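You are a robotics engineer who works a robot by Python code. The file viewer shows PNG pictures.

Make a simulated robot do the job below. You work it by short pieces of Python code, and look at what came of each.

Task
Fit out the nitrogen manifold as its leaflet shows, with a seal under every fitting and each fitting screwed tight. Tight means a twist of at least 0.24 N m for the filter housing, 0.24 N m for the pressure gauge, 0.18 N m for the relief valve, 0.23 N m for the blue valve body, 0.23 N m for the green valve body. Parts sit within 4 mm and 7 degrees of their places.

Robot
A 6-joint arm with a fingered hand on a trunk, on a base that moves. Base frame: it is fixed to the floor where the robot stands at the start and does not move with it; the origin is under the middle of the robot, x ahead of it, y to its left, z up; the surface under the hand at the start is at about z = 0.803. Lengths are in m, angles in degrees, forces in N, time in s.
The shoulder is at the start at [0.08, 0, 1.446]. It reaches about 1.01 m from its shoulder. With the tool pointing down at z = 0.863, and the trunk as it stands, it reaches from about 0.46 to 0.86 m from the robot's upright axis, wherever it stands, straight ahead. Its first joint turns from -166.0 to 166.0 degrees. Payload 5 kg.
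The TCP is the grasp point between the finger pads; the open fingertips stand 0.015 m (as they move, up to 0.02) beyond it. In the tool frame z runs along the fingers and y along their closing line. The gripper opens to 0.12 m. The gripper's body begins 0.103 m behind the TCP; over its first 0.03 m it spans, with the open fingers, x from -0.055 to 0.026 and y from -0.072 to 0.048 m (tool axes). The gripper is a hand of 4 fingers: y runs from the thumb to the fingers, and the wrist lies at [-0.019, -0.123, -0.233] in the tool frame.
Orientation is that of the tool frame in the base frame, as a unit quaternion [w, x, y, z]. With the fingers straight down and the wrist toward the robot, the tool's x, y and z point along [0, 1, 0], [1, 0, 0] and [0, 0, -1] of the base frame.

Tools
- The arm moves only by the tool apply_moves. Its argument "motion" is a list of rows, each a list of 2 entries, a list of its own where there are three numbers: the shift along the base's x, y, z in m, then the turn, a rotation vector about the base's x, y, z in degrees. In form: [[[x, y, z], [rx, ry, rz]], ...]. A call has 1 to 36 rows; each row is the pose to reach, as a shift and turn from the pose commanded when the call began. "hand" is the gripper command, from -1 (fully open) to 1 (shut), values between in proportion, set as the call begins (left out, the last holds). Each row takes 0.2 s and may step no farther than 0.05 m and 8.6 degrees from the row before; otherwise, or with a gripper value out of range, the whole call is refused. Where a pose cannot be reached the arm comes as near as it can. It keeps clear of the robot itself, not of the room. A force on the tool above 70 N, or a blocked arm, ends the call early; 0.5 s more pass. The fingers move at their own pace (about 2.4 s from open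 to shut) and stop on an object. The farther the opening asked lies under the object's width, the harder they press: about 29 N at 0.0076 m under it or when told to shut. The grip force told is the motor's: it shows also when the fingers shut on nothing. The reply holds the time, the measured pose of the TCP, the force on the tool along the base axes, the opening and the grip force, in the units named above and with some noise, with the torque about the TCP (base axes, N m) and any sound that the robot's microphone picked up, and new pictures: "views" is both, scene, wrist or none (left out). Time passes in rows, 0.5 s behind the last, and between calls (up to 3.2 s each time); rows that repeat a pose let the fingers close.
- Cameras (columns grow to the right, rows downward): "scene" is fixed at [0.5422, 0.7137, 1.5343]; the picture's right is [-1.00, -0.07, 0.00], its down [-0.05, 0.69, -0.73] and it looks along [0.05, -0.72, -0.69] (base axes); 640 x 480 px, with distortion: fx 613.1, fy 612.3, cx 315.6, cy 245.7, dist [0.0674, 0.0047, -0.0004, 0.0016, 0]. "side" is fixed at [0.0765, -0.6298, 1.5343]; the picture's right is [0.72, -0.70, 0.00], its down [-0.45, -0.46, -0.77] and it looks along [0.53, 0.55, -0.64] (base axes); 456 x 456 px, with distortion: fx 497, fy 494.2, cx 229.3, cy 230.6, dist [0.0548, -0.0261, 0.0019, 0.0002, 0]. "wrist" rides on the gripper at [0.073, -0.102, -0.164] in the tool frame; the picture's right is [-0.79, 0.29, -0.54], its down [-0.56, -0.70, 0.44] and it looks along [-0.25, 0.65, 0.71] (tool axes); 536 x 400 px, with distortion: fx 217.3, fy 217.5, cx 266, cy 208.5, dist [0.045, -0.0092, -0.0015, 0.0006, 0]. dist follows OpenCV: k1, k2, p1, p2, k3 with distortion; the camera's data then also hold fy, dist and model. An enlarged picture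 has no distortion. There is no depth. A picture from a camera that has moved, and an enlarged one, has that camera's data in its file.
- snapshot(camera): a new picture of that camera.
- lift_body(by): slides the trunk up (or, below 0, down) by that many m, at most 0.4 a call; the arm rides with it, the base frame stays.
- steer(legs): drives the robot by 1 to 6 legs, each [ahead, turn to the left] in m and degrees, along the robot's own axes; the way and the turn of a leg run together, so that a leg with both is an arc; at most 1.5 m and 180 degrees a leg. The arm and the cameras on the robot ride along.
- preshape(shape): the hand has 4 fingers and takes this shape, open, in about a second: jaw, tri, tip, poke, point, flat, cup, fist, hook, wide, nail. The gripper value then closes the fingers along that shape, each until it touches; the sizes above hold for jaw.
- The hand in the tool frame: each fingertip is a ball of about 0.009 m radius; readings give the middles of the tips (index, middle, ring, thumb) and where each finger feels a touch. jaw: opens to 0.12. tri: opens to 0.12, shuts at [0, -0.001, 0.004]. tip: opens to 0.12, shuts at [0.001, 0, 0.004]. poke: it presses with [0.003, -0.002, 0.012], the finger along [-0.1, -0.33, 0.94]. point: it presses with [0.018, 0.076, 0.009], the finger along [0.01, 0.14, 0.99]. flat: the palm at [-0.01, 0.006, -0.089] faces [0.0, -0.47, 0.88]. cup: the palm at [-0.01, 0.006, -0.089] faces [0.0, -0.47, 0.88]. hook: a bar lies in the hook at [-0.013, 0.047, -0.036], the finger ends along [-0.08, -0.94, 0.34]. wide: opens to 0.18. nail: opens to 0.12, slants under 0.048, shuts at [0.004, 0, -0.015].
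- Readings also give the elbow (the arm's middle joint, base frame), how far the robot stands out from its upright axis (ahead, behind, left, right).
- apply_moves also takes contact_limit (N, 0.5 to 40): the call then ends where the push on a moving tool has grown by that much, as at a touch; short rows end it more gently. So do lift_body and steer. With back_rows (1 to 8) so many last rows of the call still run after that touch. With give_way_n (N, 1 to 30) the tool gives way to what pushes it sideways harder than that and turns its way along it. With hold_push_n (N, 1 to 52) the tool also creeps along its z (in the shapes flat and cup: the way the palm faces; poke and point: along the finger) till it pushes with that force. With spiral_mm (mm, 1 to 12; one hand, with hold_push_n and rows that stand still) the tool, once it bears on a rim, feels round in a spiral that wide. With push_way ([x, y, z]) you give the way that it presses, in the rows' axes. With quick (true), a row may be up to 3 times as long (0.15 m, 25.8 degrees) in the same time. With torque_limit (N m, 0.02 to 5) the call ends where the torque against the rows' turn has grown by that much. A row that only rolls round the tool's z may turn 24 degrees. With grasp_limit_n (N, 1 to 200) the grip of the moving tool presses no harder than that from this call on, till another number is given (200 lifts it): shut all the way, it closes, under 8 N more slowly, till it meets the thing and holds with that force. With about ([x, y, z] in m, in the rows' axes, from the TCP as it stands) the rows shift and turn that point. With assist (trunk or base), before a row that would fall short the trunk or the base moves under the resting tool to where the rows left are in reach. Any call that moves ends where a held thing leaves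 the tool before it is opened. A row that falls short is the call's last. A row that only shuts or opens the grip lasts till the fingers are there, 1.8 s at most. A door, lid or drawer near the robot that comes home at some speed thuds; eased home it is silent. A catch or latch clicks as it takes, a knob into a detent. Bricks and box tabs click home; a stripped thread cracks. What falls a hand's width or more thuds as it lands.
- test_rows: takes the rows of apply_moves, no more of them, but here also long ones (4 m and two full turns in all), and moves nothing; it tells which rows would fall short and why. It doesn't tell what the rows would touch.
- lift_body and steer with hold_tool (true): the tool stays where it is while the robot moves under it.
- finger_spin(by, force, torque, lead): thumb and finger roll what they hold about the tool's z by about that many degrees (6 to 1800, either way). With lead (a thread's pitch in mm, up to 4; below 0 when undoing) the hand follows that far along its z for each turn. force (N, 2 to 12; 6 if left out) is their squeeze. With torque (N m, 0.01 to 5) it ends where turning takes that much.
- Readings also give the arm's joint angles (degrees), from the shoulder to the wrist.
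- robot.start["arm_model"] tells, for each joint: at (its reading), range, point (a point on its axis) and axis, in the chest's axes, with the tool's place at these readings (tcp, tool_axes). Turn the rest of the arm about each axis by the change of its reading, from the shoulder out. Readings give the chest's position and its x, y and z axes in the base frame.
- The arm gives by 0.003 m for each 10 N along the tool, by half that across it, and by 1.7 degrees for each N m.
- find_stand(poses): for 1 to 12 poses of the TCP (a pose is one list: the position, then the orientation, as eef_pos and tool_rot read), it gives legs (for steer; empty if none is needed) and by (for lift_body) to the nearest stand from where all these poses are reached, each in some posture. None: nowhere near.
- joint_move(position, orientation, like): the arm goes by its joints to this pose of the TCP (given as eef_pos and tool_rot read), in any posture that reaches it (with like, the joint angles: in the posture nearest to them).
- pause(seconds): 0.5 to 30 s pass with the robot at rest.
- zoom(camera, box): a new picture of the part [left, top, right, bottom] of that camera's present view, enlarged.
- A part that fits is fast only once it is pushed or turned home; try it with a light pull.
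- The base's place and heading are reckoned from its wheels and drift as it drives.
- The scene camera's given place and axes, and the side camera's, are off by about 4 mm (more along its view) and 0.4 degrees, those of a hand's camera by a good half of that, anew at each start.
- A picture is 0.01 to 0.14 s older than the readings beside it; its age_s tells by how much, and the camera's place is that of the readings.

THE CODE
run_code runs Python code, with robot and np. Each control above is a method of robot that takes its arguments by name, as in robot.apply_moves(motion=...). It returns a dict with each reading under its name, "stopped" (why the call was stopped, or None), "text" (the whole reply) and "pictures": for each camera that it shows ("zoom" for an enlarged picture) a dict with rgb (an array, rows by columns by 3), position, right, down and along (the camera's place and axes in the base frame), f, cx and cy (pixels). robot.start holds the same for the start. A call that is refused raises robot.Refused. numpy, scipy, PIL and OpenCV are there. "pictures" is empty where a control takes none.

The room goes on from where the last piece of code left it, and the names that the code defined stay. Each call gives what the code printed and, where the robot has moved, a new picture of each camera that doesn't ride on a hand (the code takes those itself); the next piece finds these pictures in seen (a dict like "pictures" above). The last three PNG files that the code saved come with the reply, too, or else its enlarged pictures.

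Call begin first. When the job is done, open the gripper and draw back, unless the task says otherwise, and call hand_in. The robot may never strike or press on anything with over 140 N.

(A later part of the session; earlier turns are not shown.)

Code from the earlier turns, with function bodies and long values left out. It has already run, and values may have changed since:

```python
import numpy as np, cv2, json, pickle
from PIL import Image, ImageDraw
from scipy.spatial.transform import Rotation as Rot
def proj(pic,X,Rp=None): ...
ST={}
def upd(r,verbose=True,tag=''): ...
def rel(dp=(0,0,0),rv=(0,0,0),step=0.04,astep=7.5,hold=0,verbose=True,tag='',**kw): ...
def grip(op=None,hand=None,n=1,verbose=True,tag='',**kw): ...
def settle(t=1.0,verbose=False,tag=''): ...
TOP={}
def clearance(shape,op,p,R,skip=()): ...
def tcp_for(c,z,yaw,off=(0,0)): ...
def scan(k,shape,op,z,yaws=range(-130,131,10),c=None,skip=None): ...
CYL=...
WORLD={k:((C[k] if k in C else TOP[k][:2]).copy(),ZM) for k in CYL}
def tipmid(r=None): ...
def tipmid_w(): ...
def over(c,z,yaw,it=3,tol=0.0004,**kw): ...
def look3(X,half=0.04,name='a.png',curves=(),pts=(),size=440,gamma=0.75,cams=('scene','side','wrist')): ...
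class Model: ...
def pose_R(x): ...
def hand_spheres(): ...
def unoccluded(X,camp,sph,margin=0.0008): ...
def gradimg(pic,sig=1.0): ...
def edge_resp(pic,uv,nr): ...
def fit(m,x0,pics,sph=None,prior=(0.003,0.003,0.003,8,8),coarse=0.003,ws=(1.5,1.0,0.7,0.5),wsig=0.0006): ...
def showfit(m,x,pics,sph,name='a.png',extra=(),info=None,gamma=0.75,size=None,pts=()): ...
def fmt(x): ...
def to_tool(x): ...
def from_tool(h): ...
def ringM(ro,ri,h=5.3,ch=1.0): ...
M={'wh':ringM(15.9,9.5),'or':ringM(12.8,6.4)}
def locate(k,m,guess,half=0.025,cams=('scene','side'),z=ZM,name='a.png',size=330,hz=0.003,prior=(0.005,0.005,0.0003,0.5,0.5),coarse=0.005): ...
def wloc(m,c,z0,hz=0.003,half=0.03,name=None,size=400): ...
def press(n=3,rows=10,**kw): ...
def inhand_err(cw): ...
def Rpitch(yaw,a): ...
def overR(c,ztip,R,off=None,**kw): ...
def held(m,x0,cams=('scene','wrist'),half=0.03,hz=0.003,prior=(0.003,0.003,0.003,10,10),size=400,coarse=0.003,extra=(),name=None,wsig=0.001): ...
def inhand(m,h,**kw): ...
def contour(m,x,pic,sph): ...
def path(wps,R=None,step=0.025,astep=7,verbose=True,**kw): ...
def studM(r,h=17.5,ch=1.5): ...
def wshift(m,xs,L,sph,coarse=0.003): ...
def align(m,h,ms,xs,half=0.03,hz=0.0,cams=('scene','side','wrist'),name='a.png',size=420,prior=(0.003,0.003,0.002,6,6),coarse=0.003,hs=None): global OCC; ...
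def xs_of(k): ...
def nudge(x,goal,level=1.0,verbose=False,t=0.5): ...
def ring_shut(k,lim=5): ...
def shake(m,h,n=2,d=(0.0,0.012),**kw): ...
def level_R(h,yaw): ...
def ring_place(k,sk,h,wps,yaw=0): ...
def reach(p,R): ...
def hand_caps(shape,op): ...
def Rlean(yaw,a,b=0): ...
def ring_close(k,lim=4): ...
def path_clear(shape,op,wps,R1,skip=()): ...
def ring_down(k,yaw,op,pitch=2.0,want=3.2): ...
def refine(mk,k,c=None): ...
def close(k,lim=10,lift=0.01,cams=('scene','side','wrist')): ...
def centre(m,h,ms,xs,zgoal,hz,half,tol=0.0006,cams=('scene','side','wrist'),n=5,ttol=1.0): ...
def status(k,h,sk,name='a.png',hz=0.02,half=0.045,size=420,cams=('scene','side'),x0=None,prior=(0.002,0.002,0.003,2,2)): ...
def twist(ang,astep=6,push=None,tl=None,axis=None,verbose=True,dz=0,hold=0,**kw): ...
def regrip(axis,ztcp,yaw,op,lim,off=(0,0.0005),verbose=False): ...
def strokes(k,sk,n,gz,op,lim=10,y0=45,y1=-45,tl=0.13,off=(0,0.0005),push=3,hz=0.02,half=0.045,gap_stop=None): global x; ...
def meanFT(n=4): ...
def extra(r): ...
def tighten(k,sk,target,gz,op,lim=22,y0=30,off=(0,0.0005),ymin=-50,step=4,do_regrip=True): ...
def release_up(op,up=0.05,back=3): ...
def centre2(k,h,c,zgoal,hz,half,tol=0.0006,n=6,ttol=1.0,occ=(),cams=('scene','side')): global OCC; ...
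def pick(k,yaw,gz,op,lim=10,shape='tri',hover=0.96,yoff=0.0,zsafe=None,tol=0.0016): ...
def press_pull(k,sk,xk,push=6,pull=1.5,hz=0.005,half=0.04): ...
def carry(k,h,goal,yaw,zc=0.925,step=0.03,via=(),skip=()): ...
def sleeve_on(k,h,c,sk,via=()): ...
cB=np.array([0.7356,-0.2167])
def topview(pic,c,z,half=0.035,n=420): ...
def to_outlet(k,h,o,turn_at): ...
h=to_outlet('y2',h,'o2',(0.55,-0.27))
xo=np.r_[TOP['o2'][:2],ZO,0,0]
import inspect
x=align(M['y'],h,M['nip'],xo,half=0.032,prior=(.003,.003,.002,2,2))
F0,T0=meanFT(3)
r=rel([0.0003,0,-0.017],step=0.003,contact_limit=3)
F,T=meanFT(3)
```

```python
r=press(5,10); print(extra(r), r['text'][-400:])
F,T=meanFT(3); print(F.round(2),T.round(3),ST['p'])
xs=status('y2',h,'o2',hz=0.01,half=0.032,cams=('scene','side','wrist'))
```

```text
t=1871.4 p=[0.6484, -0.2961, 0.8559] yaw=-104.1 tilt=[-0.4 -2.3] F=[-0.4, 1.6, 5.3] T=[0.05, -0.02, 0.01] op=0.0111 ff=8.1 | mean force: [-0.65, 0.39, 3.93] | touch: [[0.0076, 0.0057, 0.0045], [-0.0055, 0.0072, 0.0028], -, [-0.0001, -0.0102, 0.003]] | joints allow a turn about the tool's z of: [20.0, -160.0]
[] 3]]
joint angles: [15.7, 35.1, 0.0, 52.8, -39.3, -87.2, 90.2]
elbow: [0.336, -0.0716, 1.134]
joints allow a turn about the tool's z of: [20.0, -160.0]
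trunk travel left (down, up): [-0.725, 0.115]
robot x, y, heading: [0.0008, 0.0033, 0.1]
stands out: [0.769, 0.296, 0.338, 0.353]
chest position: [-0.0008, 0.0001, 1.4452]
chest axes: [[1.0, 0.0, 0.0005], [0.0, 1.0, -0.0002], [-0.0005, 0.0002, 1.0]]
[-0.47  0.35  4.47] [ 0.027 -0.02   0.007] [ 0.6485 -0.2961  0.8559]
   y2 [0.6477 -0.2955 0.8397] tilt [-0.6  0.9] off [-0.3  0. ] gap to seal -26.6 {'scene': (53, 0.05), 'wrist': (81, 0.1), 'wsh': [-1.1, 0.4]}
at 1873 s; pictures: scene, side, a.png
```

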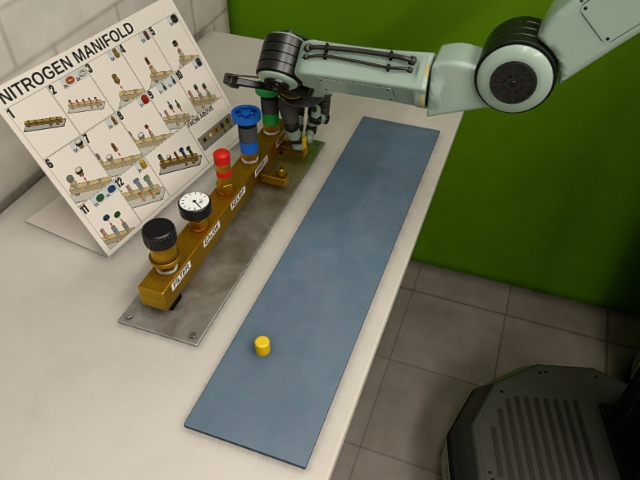

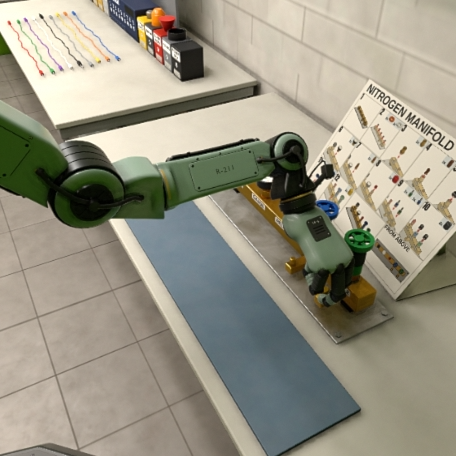

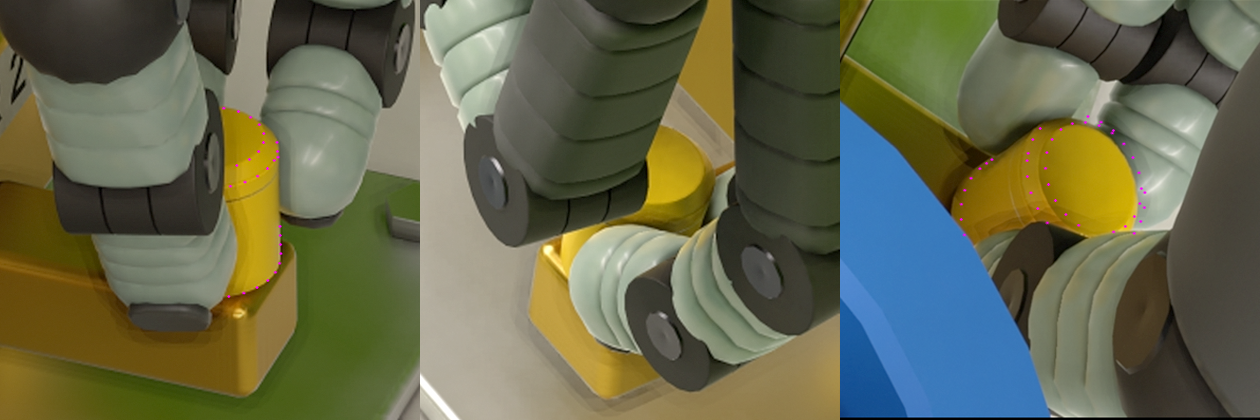

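```python
print([l for l in r['text'].split('\n') if 'hear' in l or 'sound' in l])
r=press(7,8); print(extra(r), [l for l in r['text'].split('\n') if 'hear' in l or 'sound' in l])
F,T=meanFT(3); print(F.round(2),T.round(3),ST['p'])
xs=status('y2',h,'o2',hz=0.01,half=0.032,cams=('scene','side','wrist'))
```

```text
[]
 t=1874.8 p=[0.6485, -0.2961, 0.8555] yaw=-104.1 tilt=[-0.3 -2.3] F=[-0.7, 0.2, 7.3] T=[0.01, -0.02, -0.02] op=0.0095 ff=8.2 | mean force: [-0.93, 0.81, 6.31] | touch: [[0.0069, 0.0056, 0.005], [-0.0058, 0.0072, 0.0048], -, [0.0, -0.0097, 0.0043]] | joints allow a turn about the tool's z of: [20.0, -160.0]
[] []
[-1.11  0.89  6.97] [ 0.027 -0.01  -0.003] [ 0.6485 -0.2961  0.8555]
   y2 [0.6477 -0.2956 0.8396] tilt [-0.3  0.8] off [-0.2 -0.1] gap to seal -26.7 {'scene': (54, 0.04), 'wrist': (81, 0.11), 'wsh': [-1.1, 0.4]}
at 1876 s; pictures: scene, side, a.png
```

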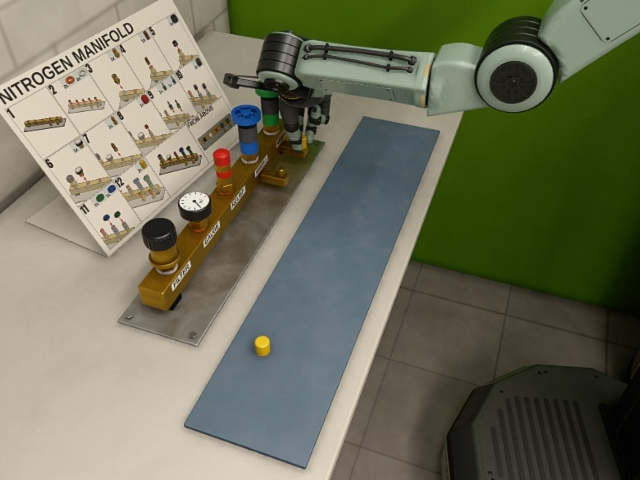

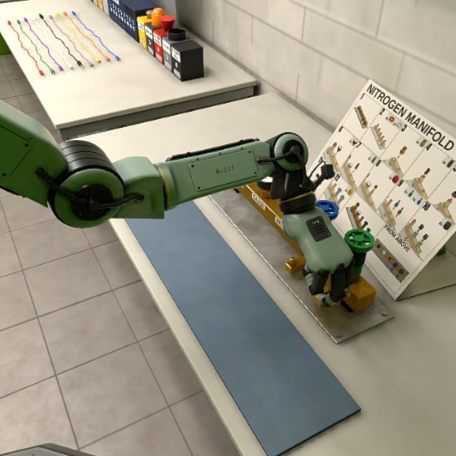

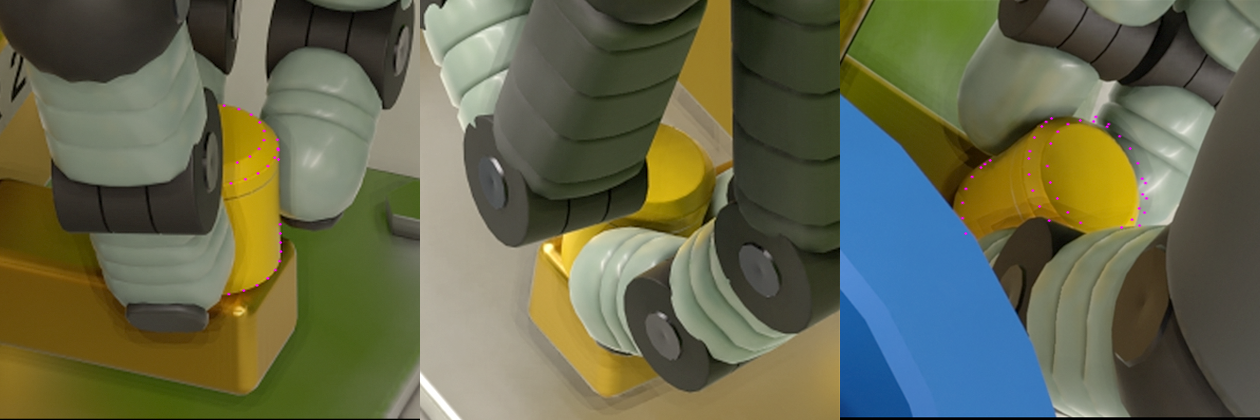

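```python
def heard(r): return [l for l in r['text'].split('\n') if 'hear' in l or 'sound' in l]
log=[]
for i in range(7):
    r=rel([0,0,0.001],verbose=False); hh=heard(r)
    r=robot.pause(seconds=0.6); upd(r,False)
    print(np.round(ST['p'],4), [l for l in r['text'].split('\n') if 'force' in l][:3], hh, heard(r))
    F,T=meanFT(1)
    if F[2]<-1.5: break
print(F)
xs=status('y2',h,'o2',hz=0.01,half=0.032,cams=('scene','side','wrist'),x0=xs)
```

```text
[ 0.6483 -0.2961  0.8556] ['contact_force: [0.2, 0.5, 5.9]', 'mean force: [0.09, 0.96, 5.88]', 'finger_force: 7.9'] [] []
[ 0.6487 -0.2961  0.8556] ['contact_force: [0.7, 1.0, 4.8]', 'mean force: [-0.26, 0.63, 3.83]', 'finger_force: 7.9'] [] []
[ 0.6484 -0.2961  0.8558] ['contact_force: [0.6, 0.1, 2.1]', 'mean force: [0.91, 0.16, 2.7]', 'finger_force: 7.4'] [] []
[ 0.6481 -0.296   0.856 ] ['contact_force: [2.3, 0.6, 1.4]', 'mean force: [2.13, 0.26, 0.68]', 'finger_force: 7.8'] [] []
[ 0.6483 -0.296   0.856 ] ['contact_force: [0.9, 0.9, 0.9]', 'mean force: [1.21, 0.1, 0.91]', 'finger_force: 7.6'] [] []
[ 0.6492 -0.296   0.8574] ['contact_force: [0.4, 0.0, -0.4]', 'mean force: [0.43, -0.09, -0.18]', 'finger_force: 8.3'] [] []
[ 0.6484 -0.2949  0.8579] ['contact_force: [1.0, 0.6, -0.7]', 'mean force: [1.82, 0.17, -0.03]', 'finger_force: 8.0'] [] []
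[1.94 0.22 0.13]
   y2 [0.6474 -0.2952 0.8418] tilt [0.2 0.5] off [-0.6  0.3] gap to seal -24.5 {'scene': (53, 0.04), 'wrist': (91, 0.15), 'wsh': [-1.1, 0.6]}
at 1887 s; pictures: scene, side, a.png
```

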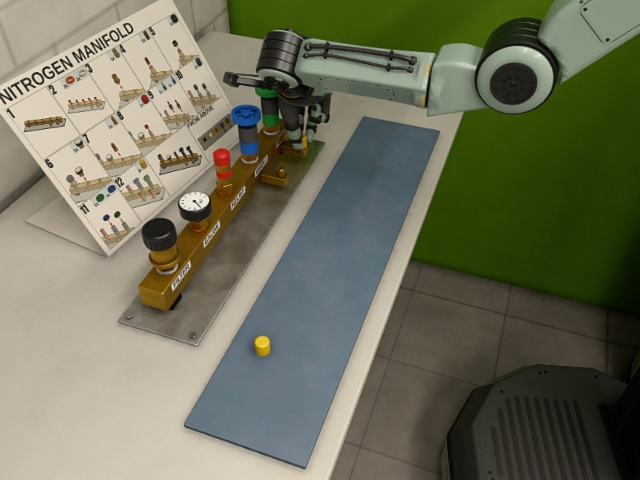

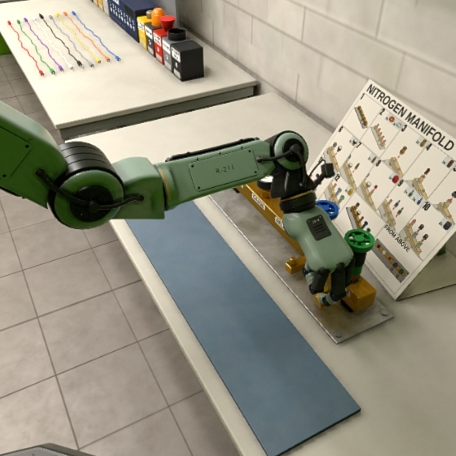

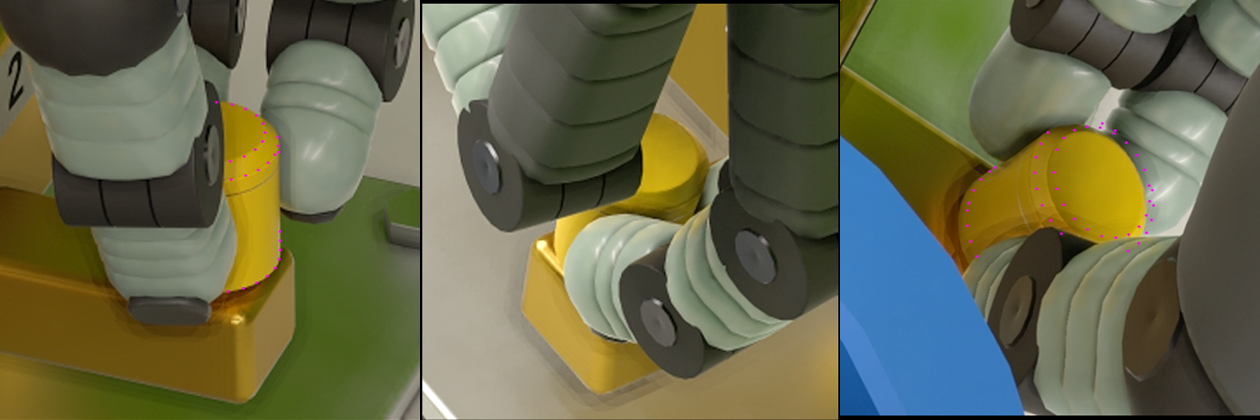

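```python
from PIL import Image
a=robot.zoom(camera='scene',box=[95,155,185,225])['pictures']['zoom']['rgb']
b=robot.zoom(camera='side',box=[320,170,400,250])['pictures']['zoom']['rgb']
c=robot.zoom(camera='scene',box=[100,70,200,150])['pictures']['zoom']['rgb']
Image.fromarray(a).save('a.png');Image.fromarray(b).save('b.png');Image.fromarray(c).save('c.png')
import os; print(os.listdir('.'))
```

```text
['now.json', '.link', 'lib3.py', '.new', 'a.png', 'lib4.py', '.mark', 'c.png', 'tmp.png', '.shown', 'lib6.py', 'calib.pkl', 'lib.py', 'lib2.py', 'printed.txt', 'lib5.py', 'lib7.py', 'pics', 'world.pkl', 'b.png']
at 1887 s; pictures: a.png, b.png, c.png
```

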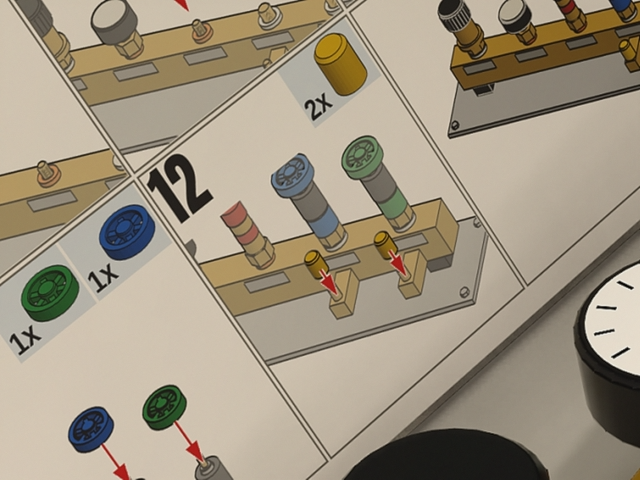

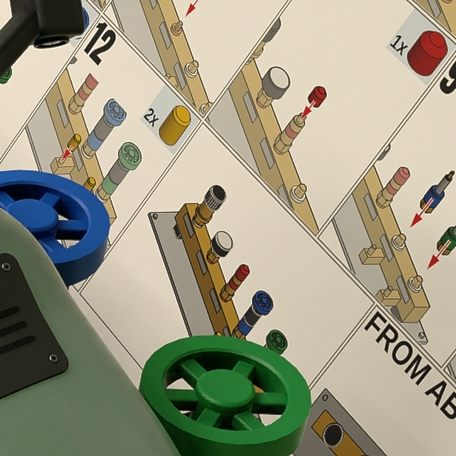

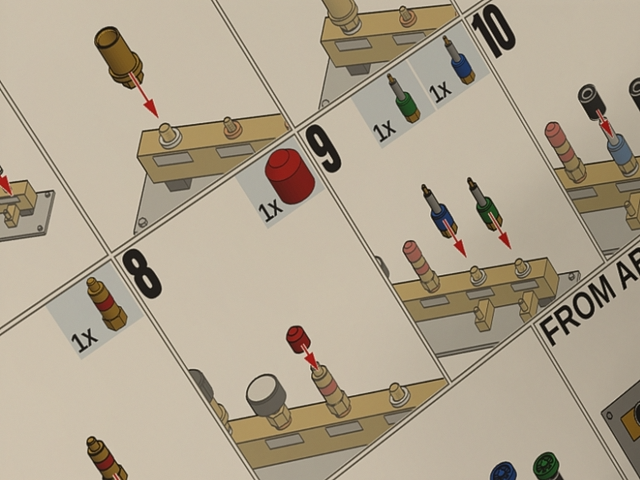

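```python
r=grip(hand=1,n=3,grasp_limit_n=14); print(heard(r))
r=rel([0.0004,0,-0.001],verbose=False); print(heard(r))
for n in (4,8,12):
    r=press(n,8); print(n,heard(r))
    if heard(r): break
r=robot.pause(seconds=0.6); upd(r,False); print(heard(r))
xs=status('y2',h,'o2',hz=0.01,half=0.032,cams=('scene','side','wrist'),x0=xs)
```

```text
t=1887.5 p=[0.6485, -0.295, 0.8576] yaw=-104.0 tilt=[-0.4 -2.1] F=[2.3, 1.1, -0.8] T=[0.02, -0.05, -0.04] op=0.0111 ff=14.1 | mean force: [2.51, 0.57, -0.36] | touch: [[0.0067, 0.007, 0.0044], [-0.0057, 0.0069, 0.0041], -, [-0.0001, -0.0101, 0.0034]] | joints allow a turn about the tool's z of: [20.0, -160.0]
[]
[]
 t=1889.6 p=[0.6497, -0.2969, 0.8553] yaw=-104.1 tilt=[-0.4 -2.1] F=[0.5, 1.7, 4.0] T=[0.0, -0.04, -0.01] op=0.0109 ff=14.2 | mean force: [1.35, 1.16, 3.06] | touch: [[0.0074, 0.0065, 0.0036], [-0.0058, 0.0074, 0.0045], -, [-0.0007, -0.0105, 0.0033]] | joints allow a turn about the tool's z of: [20.0, -160.0]
4 []
 t=1891.4 p=[0.6496, -0.297, 0.8549] yaw=-104.1 tilt=[-0.2 -2.3] F=[0.5, 0.8, 7.3] T=[0.0, -0.02, -0.03] op=0.011 ff=13.9 | mean force: [0.64, 1.4, 7.01] | touch: [[0.0075, 0.0059, 0.0042], [-0.0049, 0.0072, 0.0045], -, [-0.0001, -0.0098, 0.0031]] | joints allow a turn about the tool's z of: [20.0, -160.0]
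8 []
 t=1893.2 p=[0.6497, -0.2951, 0.8555] yaw=-104.1 tilt=[-0.2 -2.3] F=[0.6, 2.0, 12.7] T=[-0.02, 0.0, 0.0] op=0.0115 ff=14.0 | mean force: [0.38, 1.72, 11.18] | touch: [[0.0072, 0.0055, 0.0041], [-0.0063, 0.0078, 0.0055], -, [-0.0002, -0.0101, 0.0036]] | joints allow a turn about the tool's z of: [20.0, -160.0] | heard: snap
12 ['heard: snap']
[]
   y2 [0.6478 -0.2959 0.8398] tilt [-0.2  0.5] off [-0.2 -0.4] gap to seal -26.5 {'scene': (49, 0.04), 'wrist': (71, 0.11), 'wsh': [-1.0, 0.3]}
at 1894 s; pictures: scene, side, a.png
```

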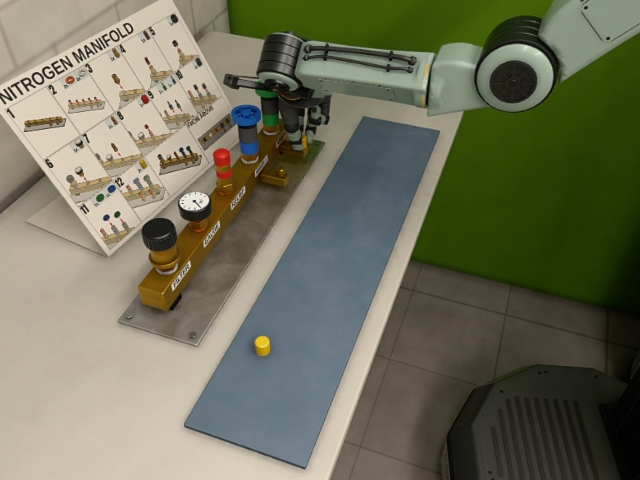

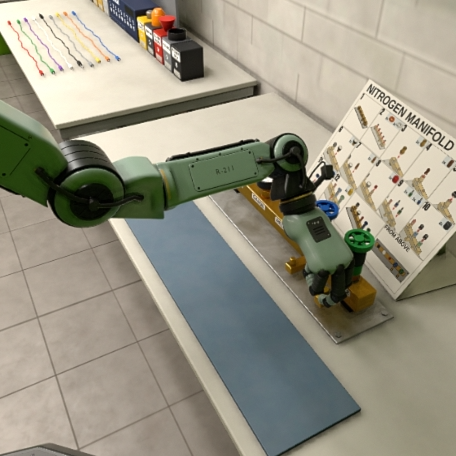

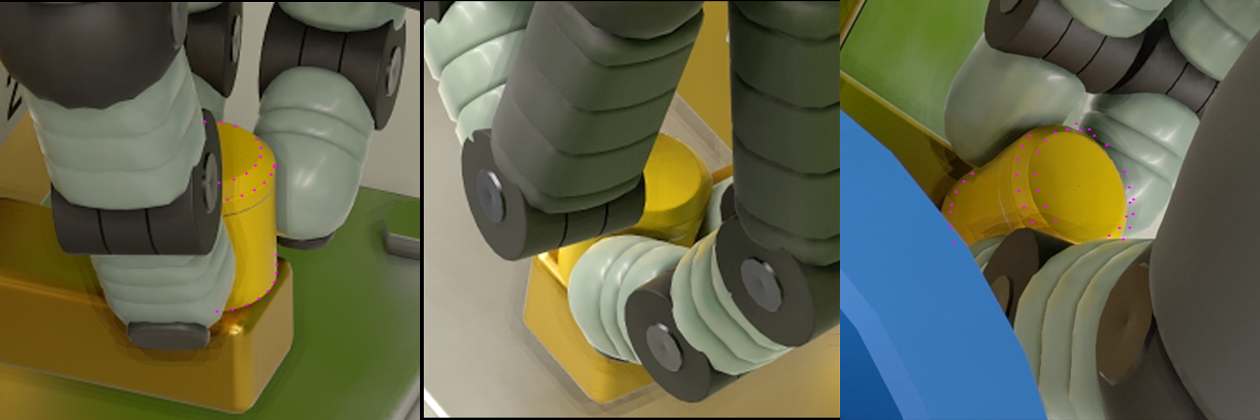

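```python
log=[]
F,T=meanFT(1)
for i in range(12):
    r=rel([0,0,0.002 if F[2]>3 else 0.001],verbose=False); hh=heard(r)
    F,T=meanFT(1); print(np.round(ST['p'],4),F.round(1),hh,heard(ST['r']))
    if F[2]<-1.3: break
xs=status('y2',h,'o2',hz=0.01,half=0.032,cams=('scene','side','wrist'),x0=xs)
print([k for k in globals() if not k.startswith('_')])
```

```text
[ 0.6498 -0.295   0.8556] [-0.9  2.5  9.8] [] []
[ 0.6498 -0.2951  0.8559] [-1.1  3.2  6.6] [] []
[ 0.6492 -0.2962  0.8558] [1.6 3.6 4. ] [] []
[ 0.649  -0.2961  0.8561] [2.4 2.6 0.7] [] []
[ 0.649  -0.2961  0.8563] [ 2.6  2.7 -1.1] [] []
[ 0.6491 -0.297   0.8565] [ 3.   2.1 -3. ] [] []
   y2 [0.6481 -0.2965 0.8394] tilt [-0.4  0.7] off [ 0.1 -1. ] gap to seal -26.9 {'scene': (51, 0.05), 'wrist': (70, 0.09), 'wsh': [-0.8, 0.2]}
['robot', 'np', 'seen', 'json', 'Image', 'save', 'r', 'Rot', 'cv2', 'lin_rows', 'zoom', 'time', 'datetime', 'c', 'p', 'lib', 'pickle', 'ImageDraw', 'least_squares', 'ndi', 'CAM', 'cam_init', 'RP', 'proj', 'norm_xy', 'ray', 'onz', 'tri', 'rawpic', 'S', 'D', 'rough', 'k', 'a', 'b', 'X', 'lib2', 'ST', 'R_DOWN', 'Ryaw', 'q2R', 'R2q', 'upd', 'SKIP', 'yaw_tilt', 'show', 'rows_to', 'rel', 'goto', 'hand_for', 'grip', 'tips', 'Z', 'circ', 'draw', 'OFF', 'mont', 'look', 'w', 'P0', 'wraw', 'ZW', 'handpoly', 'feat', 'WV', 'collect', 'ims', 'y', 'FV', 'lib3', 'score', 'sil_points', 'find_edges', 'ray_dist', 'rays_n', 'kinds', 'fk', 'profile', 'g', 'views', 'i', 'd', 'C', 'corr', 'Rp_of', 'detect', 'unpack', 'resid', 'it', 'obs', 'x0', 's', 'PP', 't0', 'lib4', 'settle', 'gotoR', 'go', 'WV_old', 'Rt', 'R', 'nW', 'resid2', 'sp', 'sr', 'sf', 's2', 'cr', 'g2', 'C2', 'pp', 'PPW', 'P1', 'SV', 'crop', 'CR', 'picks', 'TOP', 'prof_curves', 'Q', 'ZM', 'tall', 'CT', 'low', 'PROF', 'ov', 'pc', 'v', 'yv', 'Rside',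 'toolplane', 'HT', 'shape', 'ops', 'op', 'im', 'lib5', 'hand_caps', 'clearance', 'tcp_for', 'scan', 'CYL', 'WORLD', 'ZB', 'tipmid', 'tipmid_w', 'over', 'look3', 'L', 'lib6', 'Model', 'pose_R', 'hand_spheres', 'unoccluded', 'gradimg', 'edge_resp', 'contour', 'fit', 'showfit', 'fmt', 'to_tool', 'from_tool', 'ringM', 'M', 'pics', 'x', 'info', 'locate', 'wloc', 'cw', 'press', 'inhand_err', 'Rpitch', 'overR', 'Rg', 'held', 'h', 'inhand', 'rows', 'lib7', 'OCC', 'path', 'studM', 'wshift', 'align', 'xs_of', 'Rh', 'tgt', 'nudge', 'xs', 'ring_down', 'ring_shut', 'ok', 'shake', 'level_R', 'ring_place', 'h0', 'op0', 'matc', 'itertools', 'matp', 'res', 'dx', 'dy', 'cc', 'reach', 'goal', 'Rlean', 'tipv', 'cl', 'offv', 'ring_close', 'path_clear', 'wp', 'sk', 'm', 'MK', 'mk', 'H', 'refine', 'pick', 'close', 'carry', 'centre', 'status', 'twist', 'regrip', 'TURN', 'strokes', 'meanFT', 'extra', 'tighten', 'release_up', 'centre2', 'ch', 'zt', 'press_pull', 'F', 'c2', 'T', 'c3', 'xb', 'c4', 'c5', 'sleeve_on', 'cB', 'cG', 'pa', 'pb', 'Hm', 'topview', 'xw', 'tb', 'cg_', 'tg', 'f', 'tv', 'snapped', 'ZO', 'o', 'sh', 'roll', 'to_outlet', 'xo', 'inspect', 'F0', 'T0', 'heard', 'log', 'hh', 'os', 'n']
at 1900 s; pictures: scene, side, a.png
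```

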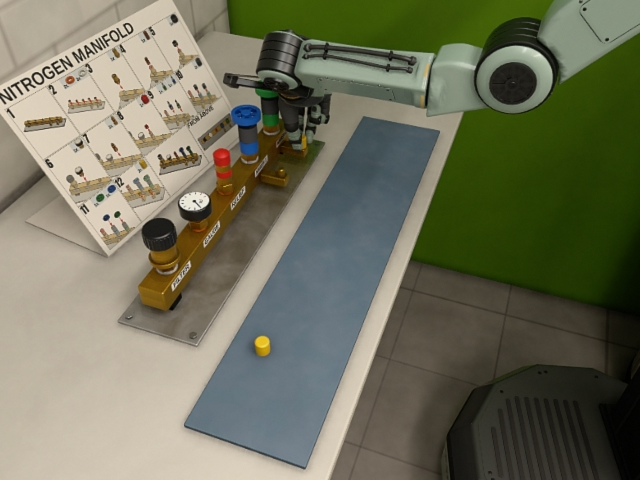

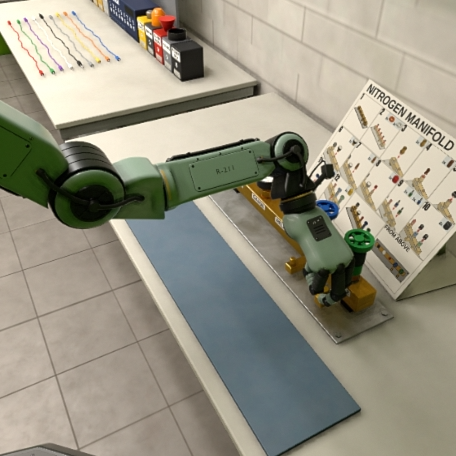

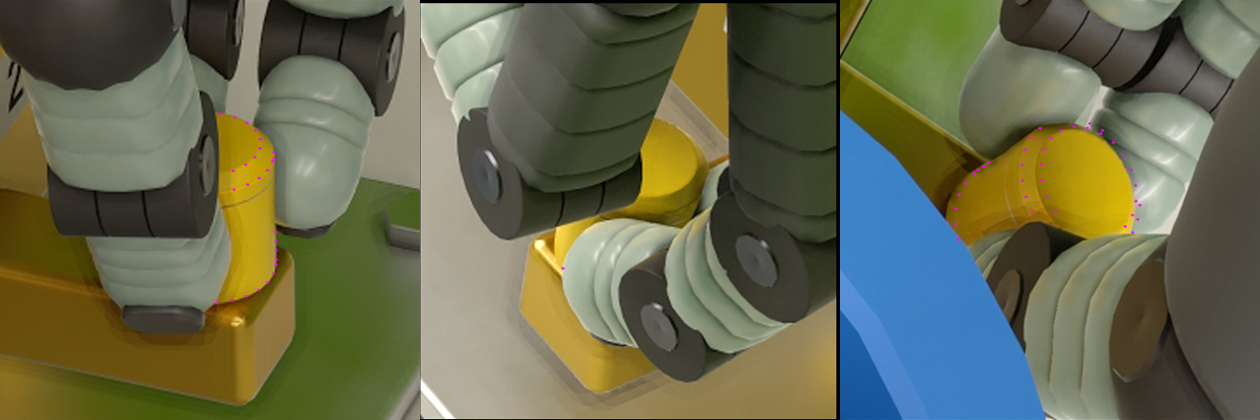

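```python
rel([0.0004,0.0004,-0.0015],verbose=False); F,T=meanFT(2); print(F.round(2))
print(path_clear('tri',0.036,[ST['p']+[0,0,0.025],ST['p']+[-0.08,0.02,0.025]],ST['R'],('y2',)))
r=grip(0.034,grasp_limit_n=8); print(heard(r)); F,T=meanFT(2); print(F.round(2))
r=rel([0,0,0.026],step=0.008,contact_limit=5); print(heard(r))
r=rel([-0.08,0.02,0.0],step=0.02,contact_limit=6); print(heard(r))
settle(0.5)
xs=status('y2',None,'o2',hz=0.01,half=0.032,cams=('scene','side','wrist'),x0=xs)
```

```text
[ 0.92  0.98 -2.37]
(0.015782025049326066, 'wheelG', np.float64(0.0))
 t=1902.8 p=[0.6493, -0.2972, 0.857] yaw=-104.1 tilt=[-0.4 -2.3] F=[-0.8, 0.3, -0.2] T=[0.02, 0.02, -0.04] op=0.036 ff=0.1 | mean force: [-0.06, 0.33, -0.5] | joints allow a turn about the tool's z of: [20.0, -160.0]
[]
[-0.36  0.05 -0.07]
 t=1905.4 p=[0.6487, -0.297, 0.8835] yaw=-104.1 tilt=[-0.4 -2.3] F=[-0.7, 0.2, -0.1] T=[-0.01, 0.03, 0.0] op=0.0353 ff=0.3 | joints allow a turn about the tool's z of: [30.0, -170.0]
[]
 t=1909.1 p=[0.5676, -0.2766, 0.8816] yaw=-104.0 tilt=[-0.4 -2.3] F=[-0.1, -0.7, -0.5] T=[0.0, 0.02, -0.01] op=0.0353 ff=0.0 | joints allow a turn about the tool's z of: [50.0, -220.0]
[]
   y2 [0.6482 -0.2959 0.8396] tilt [0.1 0.6] off [ 0.2 -0.3] gap to seal -26.7 {'scene': (158, 0.11), 'side': (134, 0.09), 'wrist': (142, 0.1), 'wsh': [-2.7, 1.2]}
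at 1910 s; pictures: scene, side, a.png
```

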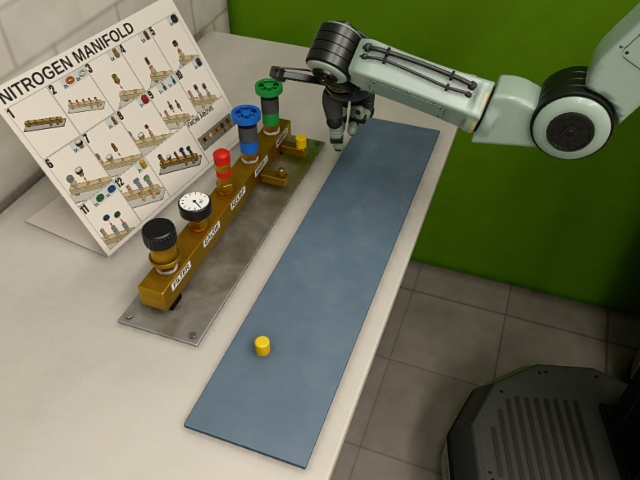

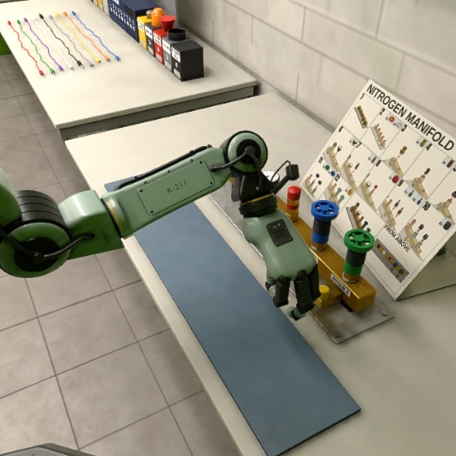

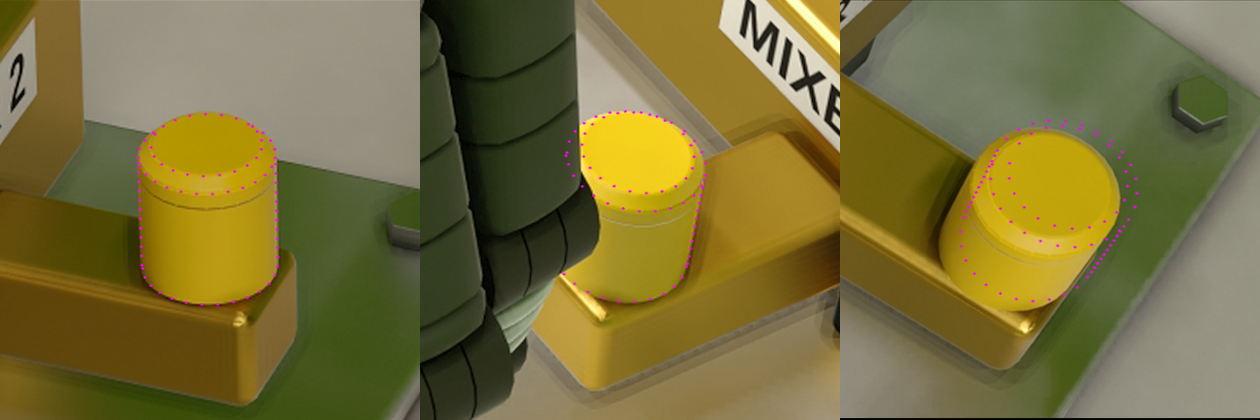

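```python
import linecache
WORLD['y2']=(TOP['o2'][:2].copy(),0.8396)
WORLD['nip1']=(TOP['o1'][:2].copy(),0.839); CYL['nip1']=[(0.017,0.0065)]
nb=np.array([0.9616,-0.2743,0]); ub=np.array([-0.2743,-0.9616,0])
def Rsidegrip(pitch,az=0,flip=False):
    Rz=Rot.from_rotvec([0,0,np.radians(az)]).as_matrix()
    z=Rz@(nb*np.sin(np.radians(pitch))+np.array([0,0,-np.cos(np.radians(pitch))])); y=Rz@ub*(-1 if flip else 1)
    return np.stack([np.cross(y,z),y,z],1)
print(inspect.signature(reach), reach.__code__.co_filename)
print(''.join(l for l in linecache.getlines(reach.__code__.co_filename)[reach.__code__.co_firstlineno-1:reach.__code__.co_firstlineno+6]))
for pitch in (45,55,65,75,85):
  for az in (-20,0,20):
    R=Rsidegrip(pitch,az); p=np.r_[cB,0.918]-R@[0,0,0.0045]
    print(pitch,az,[ (round(1000*c_[0]),c_[1]) for c_ in [clearance('tip',o_,p,R,('sl1','vB')) for o_ in (0.034,0.06)]], reach(p,R))
```

```text
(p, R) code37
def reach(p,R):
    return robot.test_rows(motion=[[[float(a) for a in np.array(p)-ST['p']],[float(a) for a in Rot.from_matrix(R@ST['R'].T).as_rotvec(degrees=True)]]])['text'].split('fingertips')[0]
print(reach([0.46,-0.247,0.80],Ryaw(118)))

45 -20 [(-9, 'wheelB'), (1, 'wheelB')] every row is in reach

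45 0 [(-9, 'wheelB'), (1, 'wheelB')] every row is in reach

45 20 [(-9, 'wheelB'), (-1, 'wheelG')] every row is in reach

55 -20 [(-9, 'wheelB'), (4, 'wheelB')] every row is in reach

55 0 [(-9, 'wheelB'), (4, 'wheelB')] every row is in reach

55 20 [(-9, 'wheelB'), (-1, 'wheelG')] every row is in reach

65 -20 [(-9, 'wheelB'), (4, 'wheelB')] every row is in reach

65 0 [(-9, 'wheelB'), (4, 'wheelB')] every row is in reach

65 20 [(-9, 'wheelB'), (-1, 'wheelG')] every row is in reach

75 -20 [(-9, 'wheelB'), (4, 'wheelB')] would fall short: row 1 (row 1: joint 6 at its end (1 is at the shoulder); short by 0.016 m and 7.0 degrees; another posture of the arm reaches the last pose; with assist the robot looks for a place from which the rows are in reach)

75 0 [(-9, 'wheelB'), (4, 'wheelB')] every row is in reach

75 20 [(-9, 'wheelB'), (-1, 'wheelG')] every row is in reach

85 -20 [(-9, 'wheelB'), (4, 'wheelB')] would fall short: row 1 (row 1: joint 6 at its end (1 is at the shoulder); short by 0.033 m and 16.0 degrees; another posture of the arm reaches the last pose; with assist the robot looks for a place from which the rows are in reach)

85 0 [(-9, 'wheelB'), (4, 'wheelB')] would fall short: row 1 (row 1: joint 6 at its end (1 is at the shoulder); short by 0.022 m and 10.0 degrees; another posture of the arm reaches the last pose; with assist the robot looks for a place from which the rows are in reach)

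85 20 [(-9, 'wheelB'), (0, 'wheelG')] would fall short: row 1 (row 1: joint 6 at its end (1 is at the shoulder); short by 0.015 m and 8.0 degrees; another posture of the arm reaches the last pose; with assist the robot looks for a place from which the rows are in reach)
at 1910 s; pictures: scene, side
```

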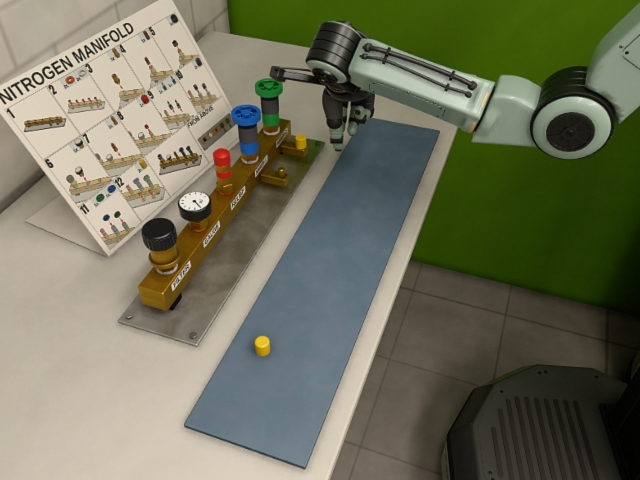

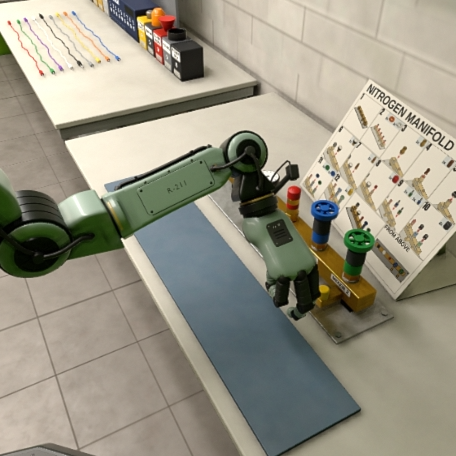

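```python
def clear2(shape,op,p,R,skip=()):
    P,Rr=hand_caps(shape,op); X=np.array(p)+P@R.T; out={}
    for k,(c,z0) in WORLD.items():
        if k in skip: continue
        for (hh_,r_) in CYL[k]:
            dr=np.hypot(X[:,0]-c[0],X[:,1]-c[1])-r_; dz=np.maximum(X[:,2]-(z0+hh_),z0-X[:,2])
            d=np.where((dr>0)&(dz>0),np.hypot(dr,dz),np.maximum(dr,dz))-Rr
            out[k]=min(out.get(k,9),float(d.min()))
    out['table']=float((X[:,2]-Rr).min()-0.862)
    return sorted([(round(v*1000),k) for k,v in out.items()])[:4]
for pitch in (55,65,72):
  for az in (-10,0,10):
    R=Rsidegrip(pitch,az); p=np.r_[cB,0.917]-R@[0,0,0.0045]
    print(pitch,az,[clear2('tip',o_,p,R,('sl1','vB')) for o_ in (0.034,0.056)])
print(ST['r']['text'])
```

```text
55 -10 [[(7, 'wheelB'), (32, 'red'), (34, 'wheelG'), (36, 'relief')], [(9, 'wheelB'), (24, 'red'), (25, 'wheelG'), (26, 'relief')]]
55 0 [[(7, 'wheelB'), (27, 'wheelG'), (36, 'sl2'), (39, 'table')], [(9, 'wheelB'), (17, 'wheelG'), (26, 'sl2'), (29, 'red')]]
55 10 [[(7, 'wheelB'), (19, 'wheelG'), (29, 'sl2'), (37, 'vG')], [(8, 'wheelG'), (9, 'wheelB'), (18, 'sl2'), (27, 'vG')]]
65 -10 [[(9, 'wheelB'), (30, 'table'), (33, 'red'), (36, 'relief')], [(15, 'wheelB'), (24, 'red'), (26, 'relief'), (28, 'wheelG')]]
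65 0 [[(9, 'wheelB'), (29, 'wheelG'), (30, 'table'), (37, 'sl2')], [(15, 'wheelB'), (19, 'wheelG'), (27, 'sl2'), (30, 'red')]]
65 10 [[(9, 'wheelB'), (20, 'wheelG'), (29, 'sl2'), (30, 'table')], [(10, 'wheelG'), (15, 'wheelB'), (19, 'sl2'), (28, 'vG')]]
72 -10 [[(11, 'wheelB'), (23, 'table'), (31, 'nip1'), (34, 'red')], [(17, 'wheelB'), (23, 'table'), (25, 'red'), (26, 'relief')]]
72 0 [[(11, 'wheelB'), (23, 'table'), (31, 'wheelG'), (32, 'nip1')], [(17, 'wheelB'), (21, 'wheelG'), (23, 'table'), (27, 'sl2')]]
72 10 [[(11, 'wheelB'), (22, 'wheelG'), (23, 'table'), (30, 'sl2')], [(12, 'wheelG'), (17, 'wheelB'), (20, 'sl2'), (23, 'table')]]
time_s: 1909.6
eef_pos: [0.568, -0.2767, 0.8818]
tool_rot: [0.02, 0.992, -0.123, -0.001]
contact_force: [0.6, 0.5, -0.2]
mean force: [0.04, 0.19, -0.48]
wrist_torque: [0.0, 0.0, -0.03]
opening: 0.0353
finger_force: 0.1
shape: tri
fingertips: [[0.0109, 0.026, 0.0043], [-0.0105, 0.0252, 0.0045], [-0.0327, -0.0078, -0.0659], [-0.0003, -0.0273, 0.0038]]
joint angles: [16.0, 20.8, 0.0, 80.9, -39.6, -97.7, 81.1]
elbow: [0.2559, -0.0497, 1.0789]
trunk travel left (down, up): [-0.725, 0.115]
robot x, y, heading: [0.0008, 0.0033, 0.1]
stands out: [0.689, 0.296, 0.338, 0.345]
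chest position: [0.0004, 0.0006, 1.4458]
chest axes: [[1.0, 0.0, 0.0], [0.0, 1.0, 0.0], [0.0, 0.0, 1.0]]
at 1910 s; pictures: none, as the robot has not moved
```

```python
path([[0.56,-0.2,0.96]],None,step=0.03,verbose=False)
upd(robot.preshape(shape='tip'),False); grip(0.058,grasp_limit_n=8,verbose=False); settle(0.5)
Rs=Rsidegrip(68,-4); pS=np.r_[cB,0.9175]-Rs@[0,0,0.0045]; ap=np.r_[Rs[:2,2],0]; ap/=np.linalg.norm(ap)
print(reach(pS-0.12*ap+[0,0,0.03],Rs))
path([pS-0.12*ap+[0,0,0.03]],Rs,step=0.03,verbose=False)
path([pS-0.06*ap],Rs,step=0.02,contact_limit=6)
settle(0.7,True); print(ST['r']['fingertips'],pS)
look3(np.r_[cB,0.92]-0.03*ap,0.08,'a.png')
```

```text
every row is in reach

 t=1922.3 p=[0.6746, -0.1948, 0.9197] yaw=-109.5 tilt=[ 50.2 -17.9] F=[-0.3, 0.8, -0.6] T=[-0.05, -0.02, 0.03] op=0.0571 ff=0.0 | mean force: [-0.23, -0.09, -0.09]
 t=1923.0 p=[0.6745, -0.1948, 0.9196] yaw=-109.5 tilt=[ 50.2 -17.9] F=[-0.3, -0.2, 0.2] T=[-0.01, -0.01, -0.01] op=0.0571 ff=0.0 | mean force: [0.09, 0.08, -0.03]
[[0.0005, 0.0378, 0.0043], [-0.011, -0.0055, -0.0547], [-0.0333, -0.0079, -0.0648], [0.0005, -0.04, 0.0034]] [ 0.7316775  -0.21527845  0.91918573]
at 1923 s; pictures: scene, side, a.png
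```

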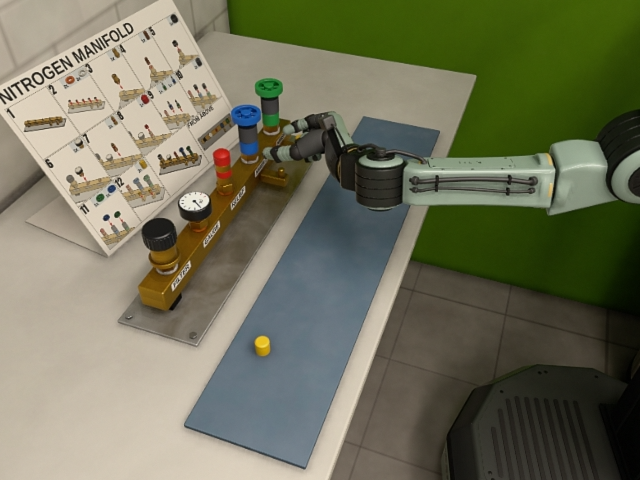

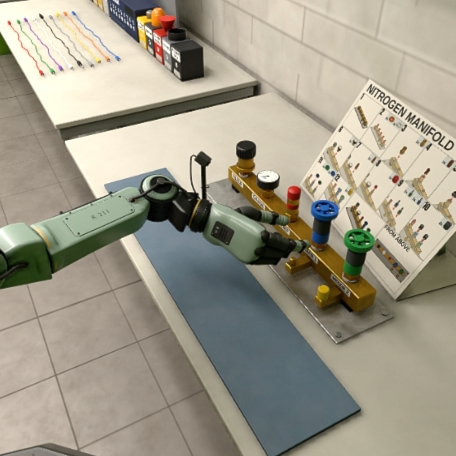

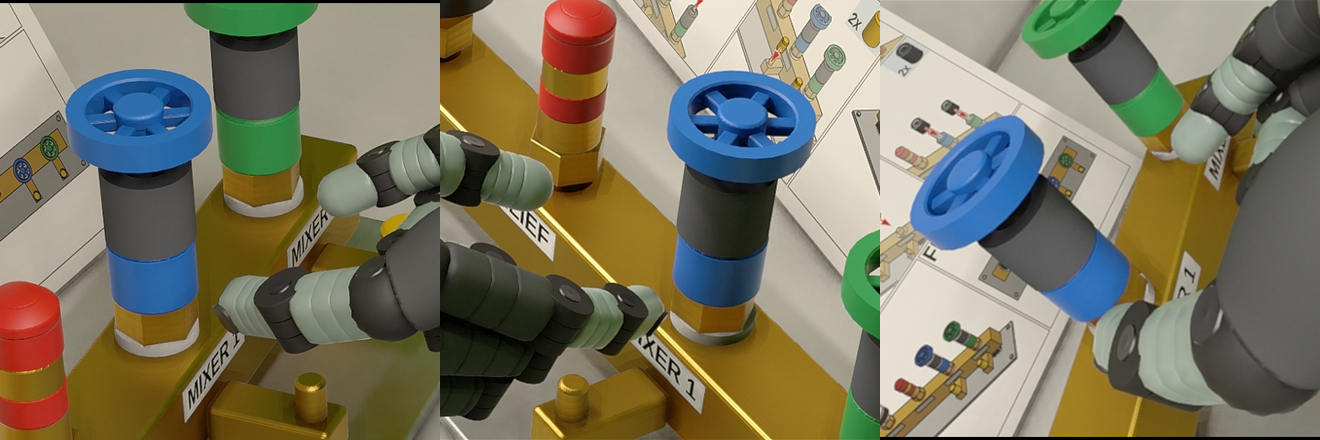

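```python
path([pS+[0,0,0.001]],Rs,step=0.008,contact_limit=3); settle(0.6,True)
def tipsview(X,half=0.045,name='a.png'):
    L=look3(X,half,None,size=440)
    tp=[ST['p']+ST['R']@np.array(t) for t in np.array(ST['r']['fingertips'])[[0,3]]]
    out=[]
    for key,pc_ in (L.items() if isinstance(L,dict) else enumerate(L)):
        im=Image.fromarray(pc_['rgb']); d=ImageDraw.Draw(im)
        for t in tp:
            uv=np.array(proj(pc_,t[None])).reshape(-1)[:2]; rr=0.009*pc_['f']/np.dot(t-pc_['position'],pc_['along'])
            d.ellipse([uv[0]-rr,uv[1]-rr,uv[0]+rr,uv[1]+rr],outline=(255,0,255))
        out.append(np.array(im))
    Image.fromarray(np.concatenate(out,1)).save(name); print(np.round(tp,4))
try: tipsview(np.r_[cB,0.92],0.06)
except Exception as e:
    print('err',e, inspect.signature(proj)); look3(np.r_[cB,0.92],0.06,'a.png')
```

```text
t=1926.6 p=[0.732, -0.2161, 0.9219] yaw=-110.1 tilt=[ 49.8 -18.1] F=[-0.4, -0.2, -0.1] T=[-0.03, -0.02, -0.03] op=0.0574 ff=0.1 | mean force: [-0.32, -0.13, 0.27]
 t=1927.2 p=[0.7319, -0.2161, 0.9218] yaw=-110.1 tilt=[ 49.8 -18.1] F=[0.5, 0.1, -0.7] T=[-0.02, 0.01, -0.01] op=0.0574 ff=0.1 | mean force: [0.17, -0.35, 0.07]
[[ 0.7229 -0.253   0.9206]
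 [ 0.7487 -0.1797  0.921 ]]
at 1927 s; pictures: scene, side, a.png
```

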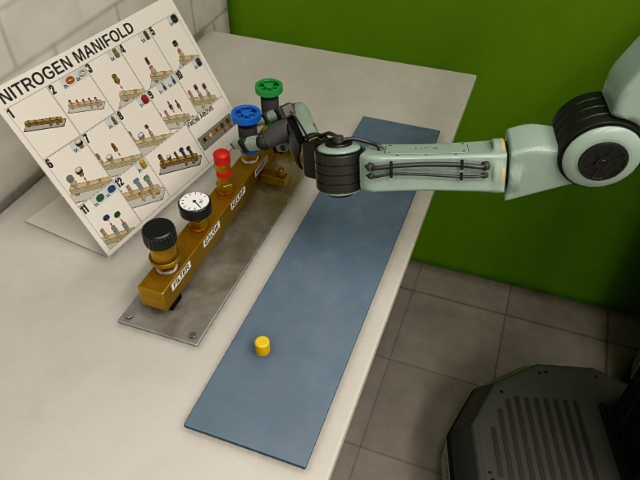

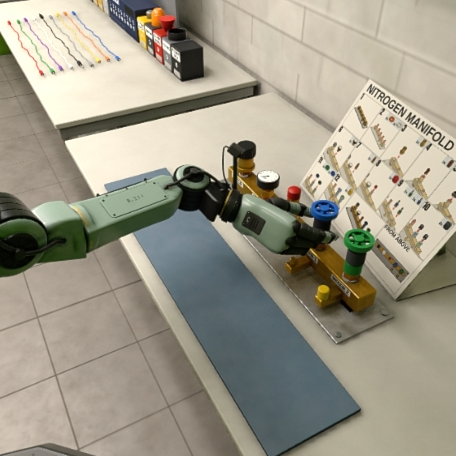

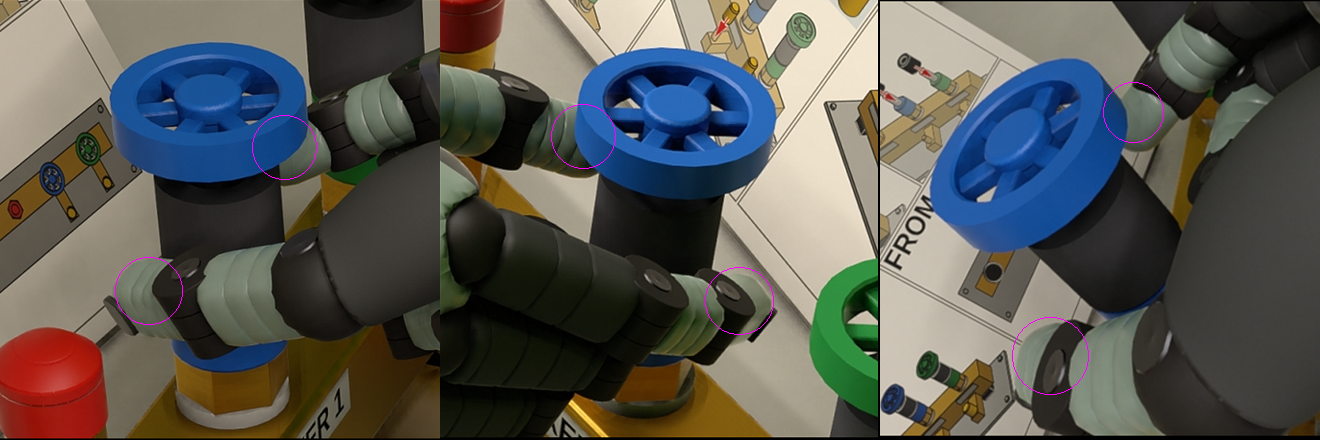

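```python
r=grip(hand=1,n=8,grasp_limit_n=4); print(heard(r)); F,T=meanFT(3); print(F.round(2),T.round(3))
tipsview(np.r_[cB,0.92],0.06)
```

```text
t=1930.2 p=[0.7319, -0.2166, 0.9219] yaw=-110.4 tilt=[ 49.8 -18.2] F=[-0.7, -1.5, 1.0] T=[0.06, 0.0, -0.01] op=0.0262 ff=3.9 | mean force: [-0.16, -0.71, 0.11] | touch: [[0.0013, 0.0146, 0.006], -, -, [-0.0003, -0.0179, 0.0017]] | joints allow a turn about the tool's z of: [50.0, -70.0]
[]
[-0.15 -1.48  0.27] [ 0.02  0.   -0.02]
[[ 0.729  -0.238   0.9201]
 [ 0.7438 -0.1937  0.9215]]
at 1932 s; pictures: scene, side, a.png
```

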